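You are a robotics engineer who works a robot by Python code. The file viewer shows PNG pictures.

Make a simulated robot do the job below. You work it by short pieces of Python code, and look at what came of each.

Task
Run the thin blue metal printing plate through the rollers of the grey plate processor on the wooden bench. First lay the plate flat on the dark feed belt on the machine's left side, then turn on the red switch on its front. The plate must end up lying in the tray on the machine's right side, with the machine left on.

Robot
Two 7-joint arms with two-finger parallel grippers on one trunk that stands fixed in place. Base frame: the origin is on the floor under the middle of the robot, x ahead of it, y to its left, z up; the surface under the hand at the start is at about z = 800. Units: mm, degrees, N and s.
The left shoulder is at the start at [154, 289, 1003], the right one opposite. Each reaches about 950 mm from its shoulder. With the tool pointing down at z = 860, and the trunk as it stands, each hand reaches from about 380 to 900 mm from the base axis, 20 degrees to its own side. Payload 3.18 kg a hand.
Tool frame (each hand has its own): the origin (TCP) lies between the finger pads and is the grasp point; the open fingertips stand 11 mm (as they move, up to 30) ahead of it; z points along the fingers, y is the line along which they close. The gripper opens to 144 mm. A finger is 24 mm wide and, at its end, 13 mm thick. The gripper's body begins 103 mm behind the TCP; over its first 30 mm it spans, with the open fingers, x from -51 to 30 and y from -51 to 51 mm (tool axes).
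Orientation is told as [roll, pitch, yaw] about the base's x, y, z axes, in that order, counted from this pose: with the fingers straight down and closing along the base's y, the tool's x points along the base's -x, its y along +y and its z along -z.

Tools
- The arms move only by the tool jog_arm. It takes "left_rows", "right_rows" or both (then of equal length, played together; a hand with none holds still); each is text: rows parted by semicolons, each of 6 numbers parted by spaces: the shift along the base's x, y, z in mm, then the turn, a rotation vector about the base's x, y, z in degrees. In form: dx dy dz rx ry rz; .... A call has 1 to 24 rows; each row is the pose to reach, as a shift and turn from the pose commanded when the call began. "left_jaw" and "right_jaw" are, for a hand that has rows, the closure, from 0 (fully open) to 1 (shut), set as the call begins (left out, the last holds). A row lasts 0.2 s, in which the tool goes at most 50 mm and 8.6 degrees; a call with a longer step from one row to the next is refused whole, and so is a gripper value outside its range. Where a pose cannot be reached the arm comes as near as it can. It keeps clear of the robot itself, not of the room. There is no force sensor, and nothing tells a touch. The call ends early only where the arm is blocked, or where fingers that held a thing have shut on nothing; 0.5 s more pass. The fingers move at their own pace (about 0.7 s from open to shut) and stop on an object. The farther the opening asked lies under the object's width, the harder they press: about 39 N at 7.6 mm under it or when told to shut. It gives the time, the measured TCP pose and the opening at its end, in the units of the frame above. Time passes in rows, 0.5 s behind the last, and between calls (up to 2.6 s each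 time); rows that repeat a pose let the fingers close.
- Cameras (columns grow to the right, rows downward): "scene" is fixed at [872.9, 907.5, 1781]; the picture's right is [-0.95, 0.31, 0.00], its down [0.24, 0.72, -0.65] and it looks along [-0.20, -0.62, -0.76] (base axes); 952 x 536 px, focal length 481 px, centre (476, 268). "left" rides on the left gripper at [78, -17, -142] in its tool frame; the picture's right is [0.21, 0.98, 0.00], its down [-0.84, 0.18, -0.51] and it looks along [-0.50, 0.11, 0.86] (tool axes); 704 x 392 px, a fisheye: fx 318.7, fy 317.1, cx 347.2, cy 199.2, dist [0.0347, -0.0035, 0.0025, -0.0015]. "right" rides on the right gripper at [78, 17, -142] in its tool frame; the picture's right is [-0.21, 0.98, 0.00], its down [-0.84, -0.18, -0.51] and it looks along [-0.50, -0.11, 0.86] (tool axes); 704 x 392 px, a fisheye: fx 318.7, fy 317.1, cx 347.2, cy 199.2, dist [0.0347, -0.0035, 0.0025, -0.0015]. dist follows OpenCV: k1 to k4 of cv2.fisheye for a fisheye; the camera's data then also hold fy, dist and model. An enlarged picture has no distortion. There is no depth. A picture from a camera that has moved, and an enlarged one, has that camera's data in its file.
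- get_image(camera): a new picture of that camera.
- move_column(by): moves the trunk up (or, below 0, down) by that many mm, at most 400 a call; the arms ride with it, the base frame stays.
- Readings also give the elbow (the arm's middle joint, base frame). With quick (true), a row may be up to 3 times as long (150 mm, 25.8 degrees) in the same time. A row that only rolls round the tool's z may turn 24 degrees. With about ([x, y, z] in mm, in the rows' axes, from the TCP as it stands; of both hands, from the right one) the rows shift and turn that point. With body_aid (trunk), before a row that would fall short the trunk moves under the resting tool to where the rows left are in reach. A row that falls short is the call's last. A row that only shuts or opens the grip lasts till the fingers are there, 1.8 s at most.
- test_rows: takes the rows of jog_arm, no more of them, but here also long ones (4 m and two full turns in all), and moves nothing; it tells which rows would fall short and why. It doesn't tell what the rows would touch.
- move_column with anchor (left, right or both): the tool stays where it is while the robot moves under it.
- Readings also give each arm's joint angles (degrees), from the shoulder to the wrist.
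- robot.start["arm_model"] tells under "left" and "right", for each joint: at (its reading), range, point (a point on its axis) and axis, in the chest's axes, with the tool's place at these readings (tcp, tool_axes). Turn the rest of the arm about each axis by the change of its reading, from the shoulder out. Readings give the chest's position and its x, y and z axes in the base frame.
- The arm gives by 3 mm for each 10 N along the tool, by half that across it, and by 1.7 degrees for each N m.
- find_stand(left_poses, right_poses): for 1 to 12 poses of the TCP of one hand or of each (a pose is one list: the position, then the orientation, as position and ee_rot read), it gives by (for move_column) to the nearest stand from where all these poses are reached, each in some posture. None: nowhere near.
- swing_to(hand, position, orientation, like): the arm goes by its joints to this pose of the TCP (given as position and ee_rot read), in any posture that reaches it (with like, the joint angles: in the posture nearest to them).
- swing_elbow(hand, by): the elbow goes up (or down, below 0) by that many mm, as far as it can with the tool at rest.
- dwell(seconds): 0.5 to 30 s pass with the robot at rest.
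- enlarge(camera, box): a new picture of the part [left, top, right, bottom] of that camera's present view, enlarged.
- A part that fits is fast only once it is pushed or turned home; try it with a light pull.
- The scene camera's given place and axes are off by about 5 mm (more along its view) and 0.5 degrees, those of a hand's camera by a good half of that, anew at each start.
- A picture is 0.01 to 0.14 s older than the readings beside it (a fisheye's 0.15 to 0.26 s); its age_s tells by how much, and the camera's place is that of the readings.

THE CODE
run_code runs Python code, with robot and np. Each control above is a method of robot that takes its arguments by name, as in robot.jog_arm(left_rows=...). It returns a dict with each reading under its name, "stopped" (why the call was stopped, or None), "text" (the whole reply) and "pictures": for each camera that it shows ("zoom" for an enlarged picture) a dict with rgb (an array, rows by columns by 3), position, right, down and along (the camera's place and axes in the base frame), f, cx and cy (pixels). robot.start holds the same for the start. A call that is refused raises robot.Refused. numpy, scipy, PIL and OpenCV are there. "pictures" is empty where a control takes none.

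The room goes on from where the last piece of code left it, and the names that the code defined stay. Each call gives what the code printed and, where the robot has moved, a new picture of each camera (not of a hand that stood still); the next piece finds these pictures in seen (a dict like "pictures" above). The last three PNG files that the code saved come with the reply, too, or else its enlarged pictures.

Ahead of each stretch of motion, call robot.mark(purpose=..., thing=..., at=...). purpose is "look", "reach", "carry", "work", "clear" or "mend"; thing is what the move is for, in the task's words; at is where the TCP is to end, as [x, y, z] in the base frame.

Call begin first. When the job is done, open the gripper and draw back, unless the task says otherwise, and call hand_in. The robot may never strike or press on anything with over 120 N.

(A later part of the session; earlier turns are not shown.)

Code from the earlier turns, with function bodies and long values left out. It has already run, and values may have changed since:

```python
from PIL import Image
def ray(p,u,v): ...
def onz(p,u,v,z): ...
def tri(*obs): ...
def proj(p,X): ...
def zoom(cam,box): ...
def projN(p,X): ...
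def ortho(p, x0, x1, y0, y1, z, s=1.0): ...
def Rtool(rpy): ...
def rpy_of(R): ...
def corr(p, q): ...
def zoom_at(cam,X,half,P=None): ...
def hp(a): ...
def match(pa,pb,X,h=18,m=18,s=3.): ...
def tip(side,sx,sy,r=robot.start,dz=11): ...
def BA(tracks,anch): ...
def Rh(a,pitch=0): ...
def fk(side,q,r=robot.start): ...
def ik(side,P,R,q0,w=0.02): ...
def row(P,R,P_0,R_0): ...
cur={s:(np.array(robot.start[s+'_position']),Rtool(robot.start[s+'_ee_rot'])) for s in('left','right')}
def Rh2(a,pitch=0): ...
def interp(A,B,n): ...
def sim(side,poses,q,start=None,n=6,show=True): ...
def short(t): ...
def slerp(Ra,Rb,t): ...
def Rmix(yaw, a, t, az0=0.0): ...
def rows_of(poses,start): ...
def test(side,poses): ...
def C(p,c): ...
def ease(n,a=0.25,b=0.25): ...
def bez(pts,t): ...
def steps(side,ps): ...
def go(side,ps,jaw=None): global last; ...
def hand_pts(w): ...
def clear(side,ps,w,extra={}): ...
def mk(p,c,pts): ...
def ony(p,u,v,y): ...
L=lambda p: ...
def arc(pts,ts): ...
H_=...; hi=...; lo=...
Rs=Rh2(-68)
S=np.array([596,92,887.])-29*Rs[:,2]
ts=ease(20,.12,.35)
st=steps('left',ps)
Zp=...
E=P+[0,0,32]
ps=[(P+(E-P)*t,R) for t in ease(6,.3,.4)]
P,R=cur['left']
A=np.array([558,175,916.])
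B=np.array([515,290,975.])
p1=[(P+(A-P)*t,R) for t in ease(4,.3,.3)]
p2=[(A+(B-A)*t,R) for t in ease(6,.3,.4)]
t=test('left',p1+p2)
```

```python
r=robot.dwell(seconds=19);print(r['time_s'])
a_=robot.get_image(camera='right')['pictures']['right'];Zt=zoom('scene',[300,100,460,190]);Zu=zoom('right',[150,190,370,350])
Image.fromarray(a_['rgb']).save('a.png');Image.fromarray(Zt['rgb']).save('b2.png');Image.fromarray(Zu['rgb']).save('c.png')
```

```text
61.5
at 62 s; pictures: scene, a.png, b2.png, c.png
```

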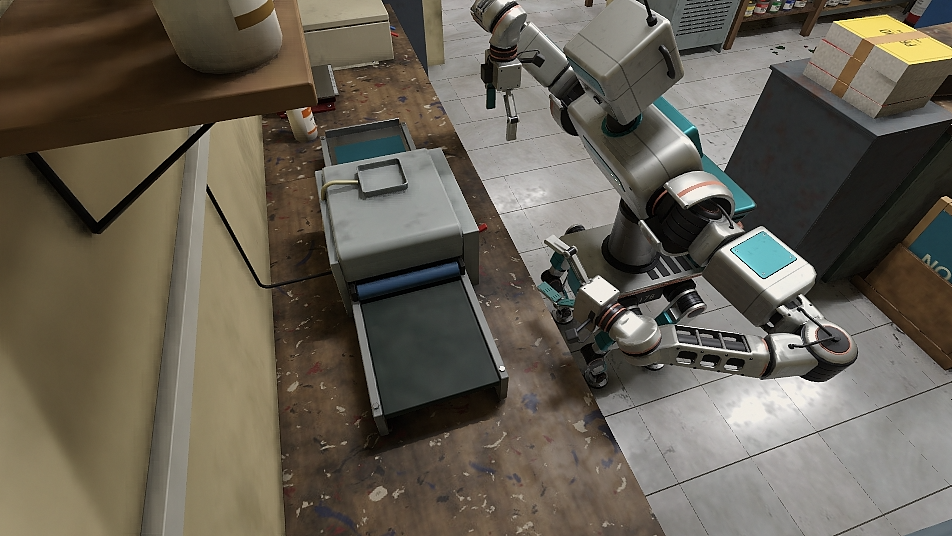

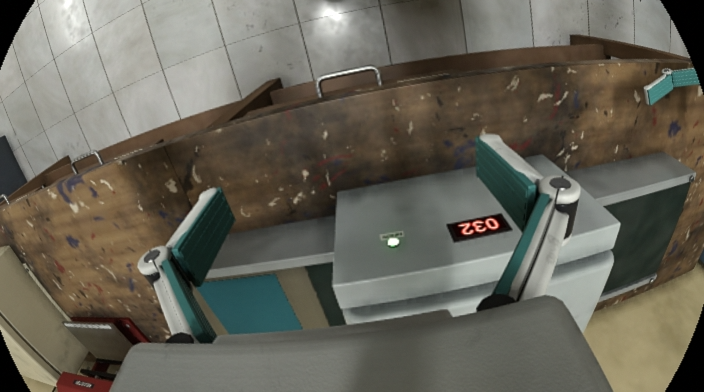

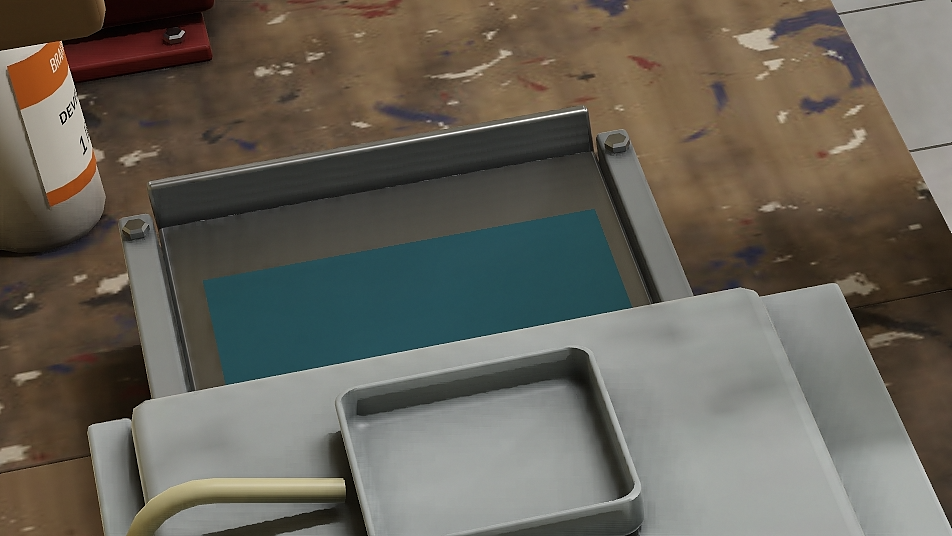

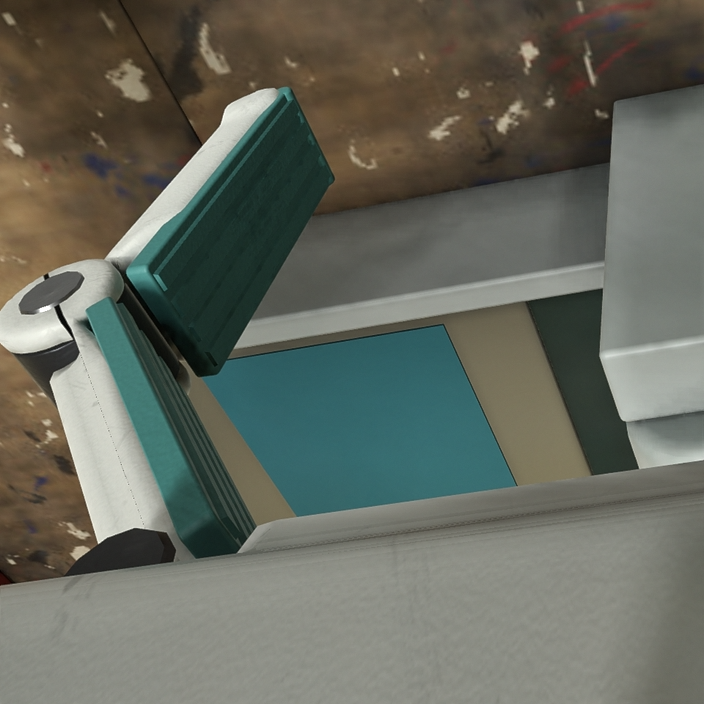

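```python
def blue(p):
    a=p['rgb'].astype(int);m=(a[...,2]-a[...,0]>35)&(a[...,1]-a[...,0]>30);v,u=np.nonzero(m);return m.sum(),u.mean().round(1),v.mean().round(1)
print(blue(Zt));Zt1=zoom('scene',[300,100,460,190]);print(blue(Zt1))
r=robot.dwell(seconds=1);Zt2=zoom('scene',[300,100,460,190]);print(r['time_s'],blue(Zt2))
Image.fromarray(robot.get_image(camera='right')['pictures']['right']['rgb']).save('a.png');Image.fromarray(Zt2['rgb']).save('c.png')
```

```text
(np.int64(41884), np.float64(412.4), np.float64(295.6))
(np.int64(41885), np.float64(412.4), np.float64(295.6))
64.8 (np.int64(41890), np.float64(412.4), np.float64(295.6))
at 65 s; pictures: scene, a.png, c.png
```

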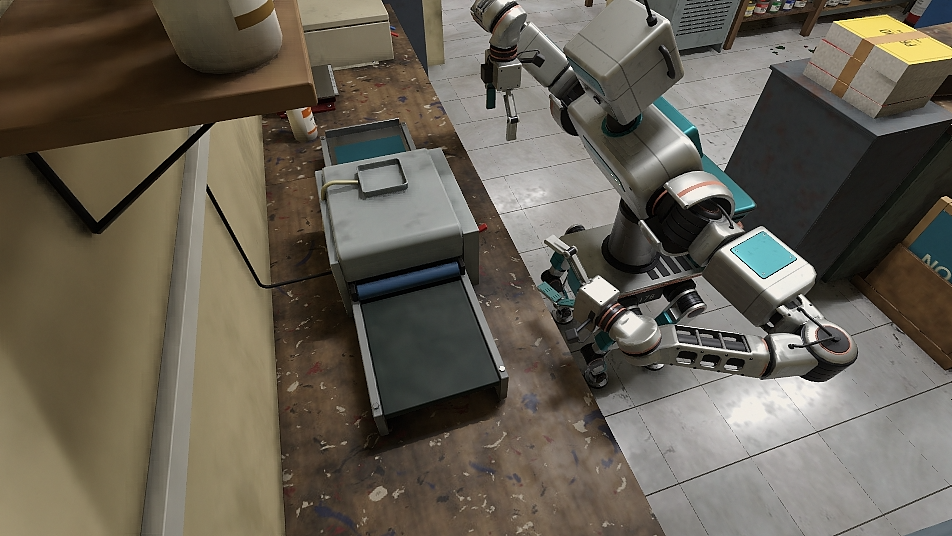

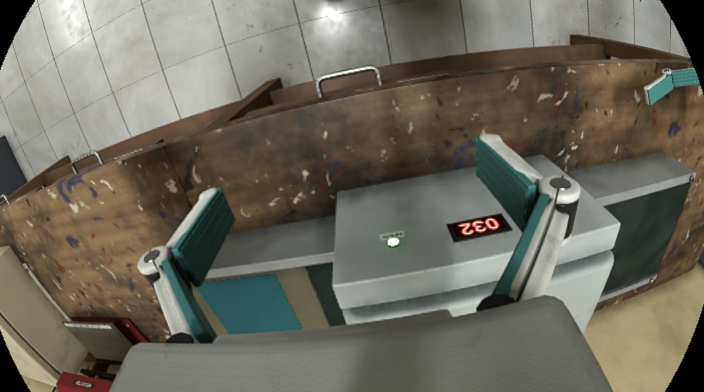

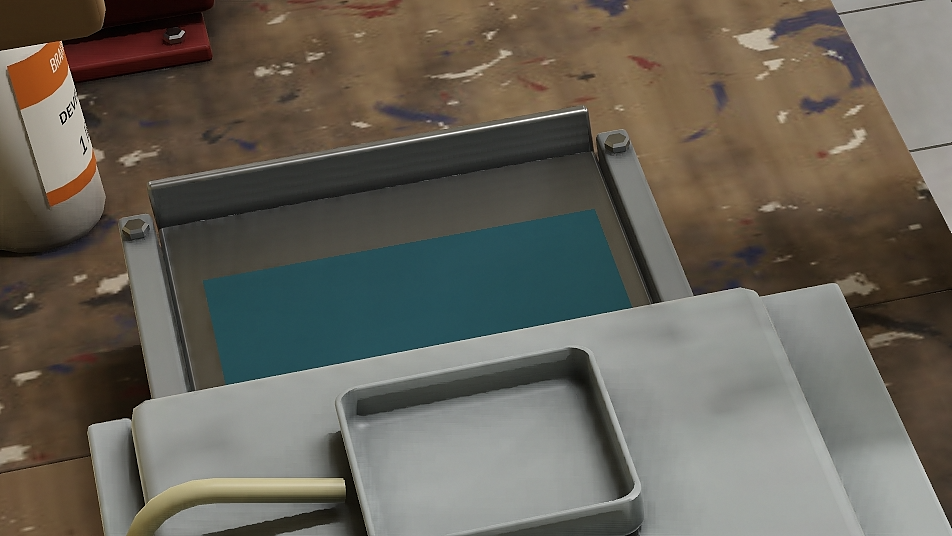

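Request:
hand_in()

```text
Handed in.
```

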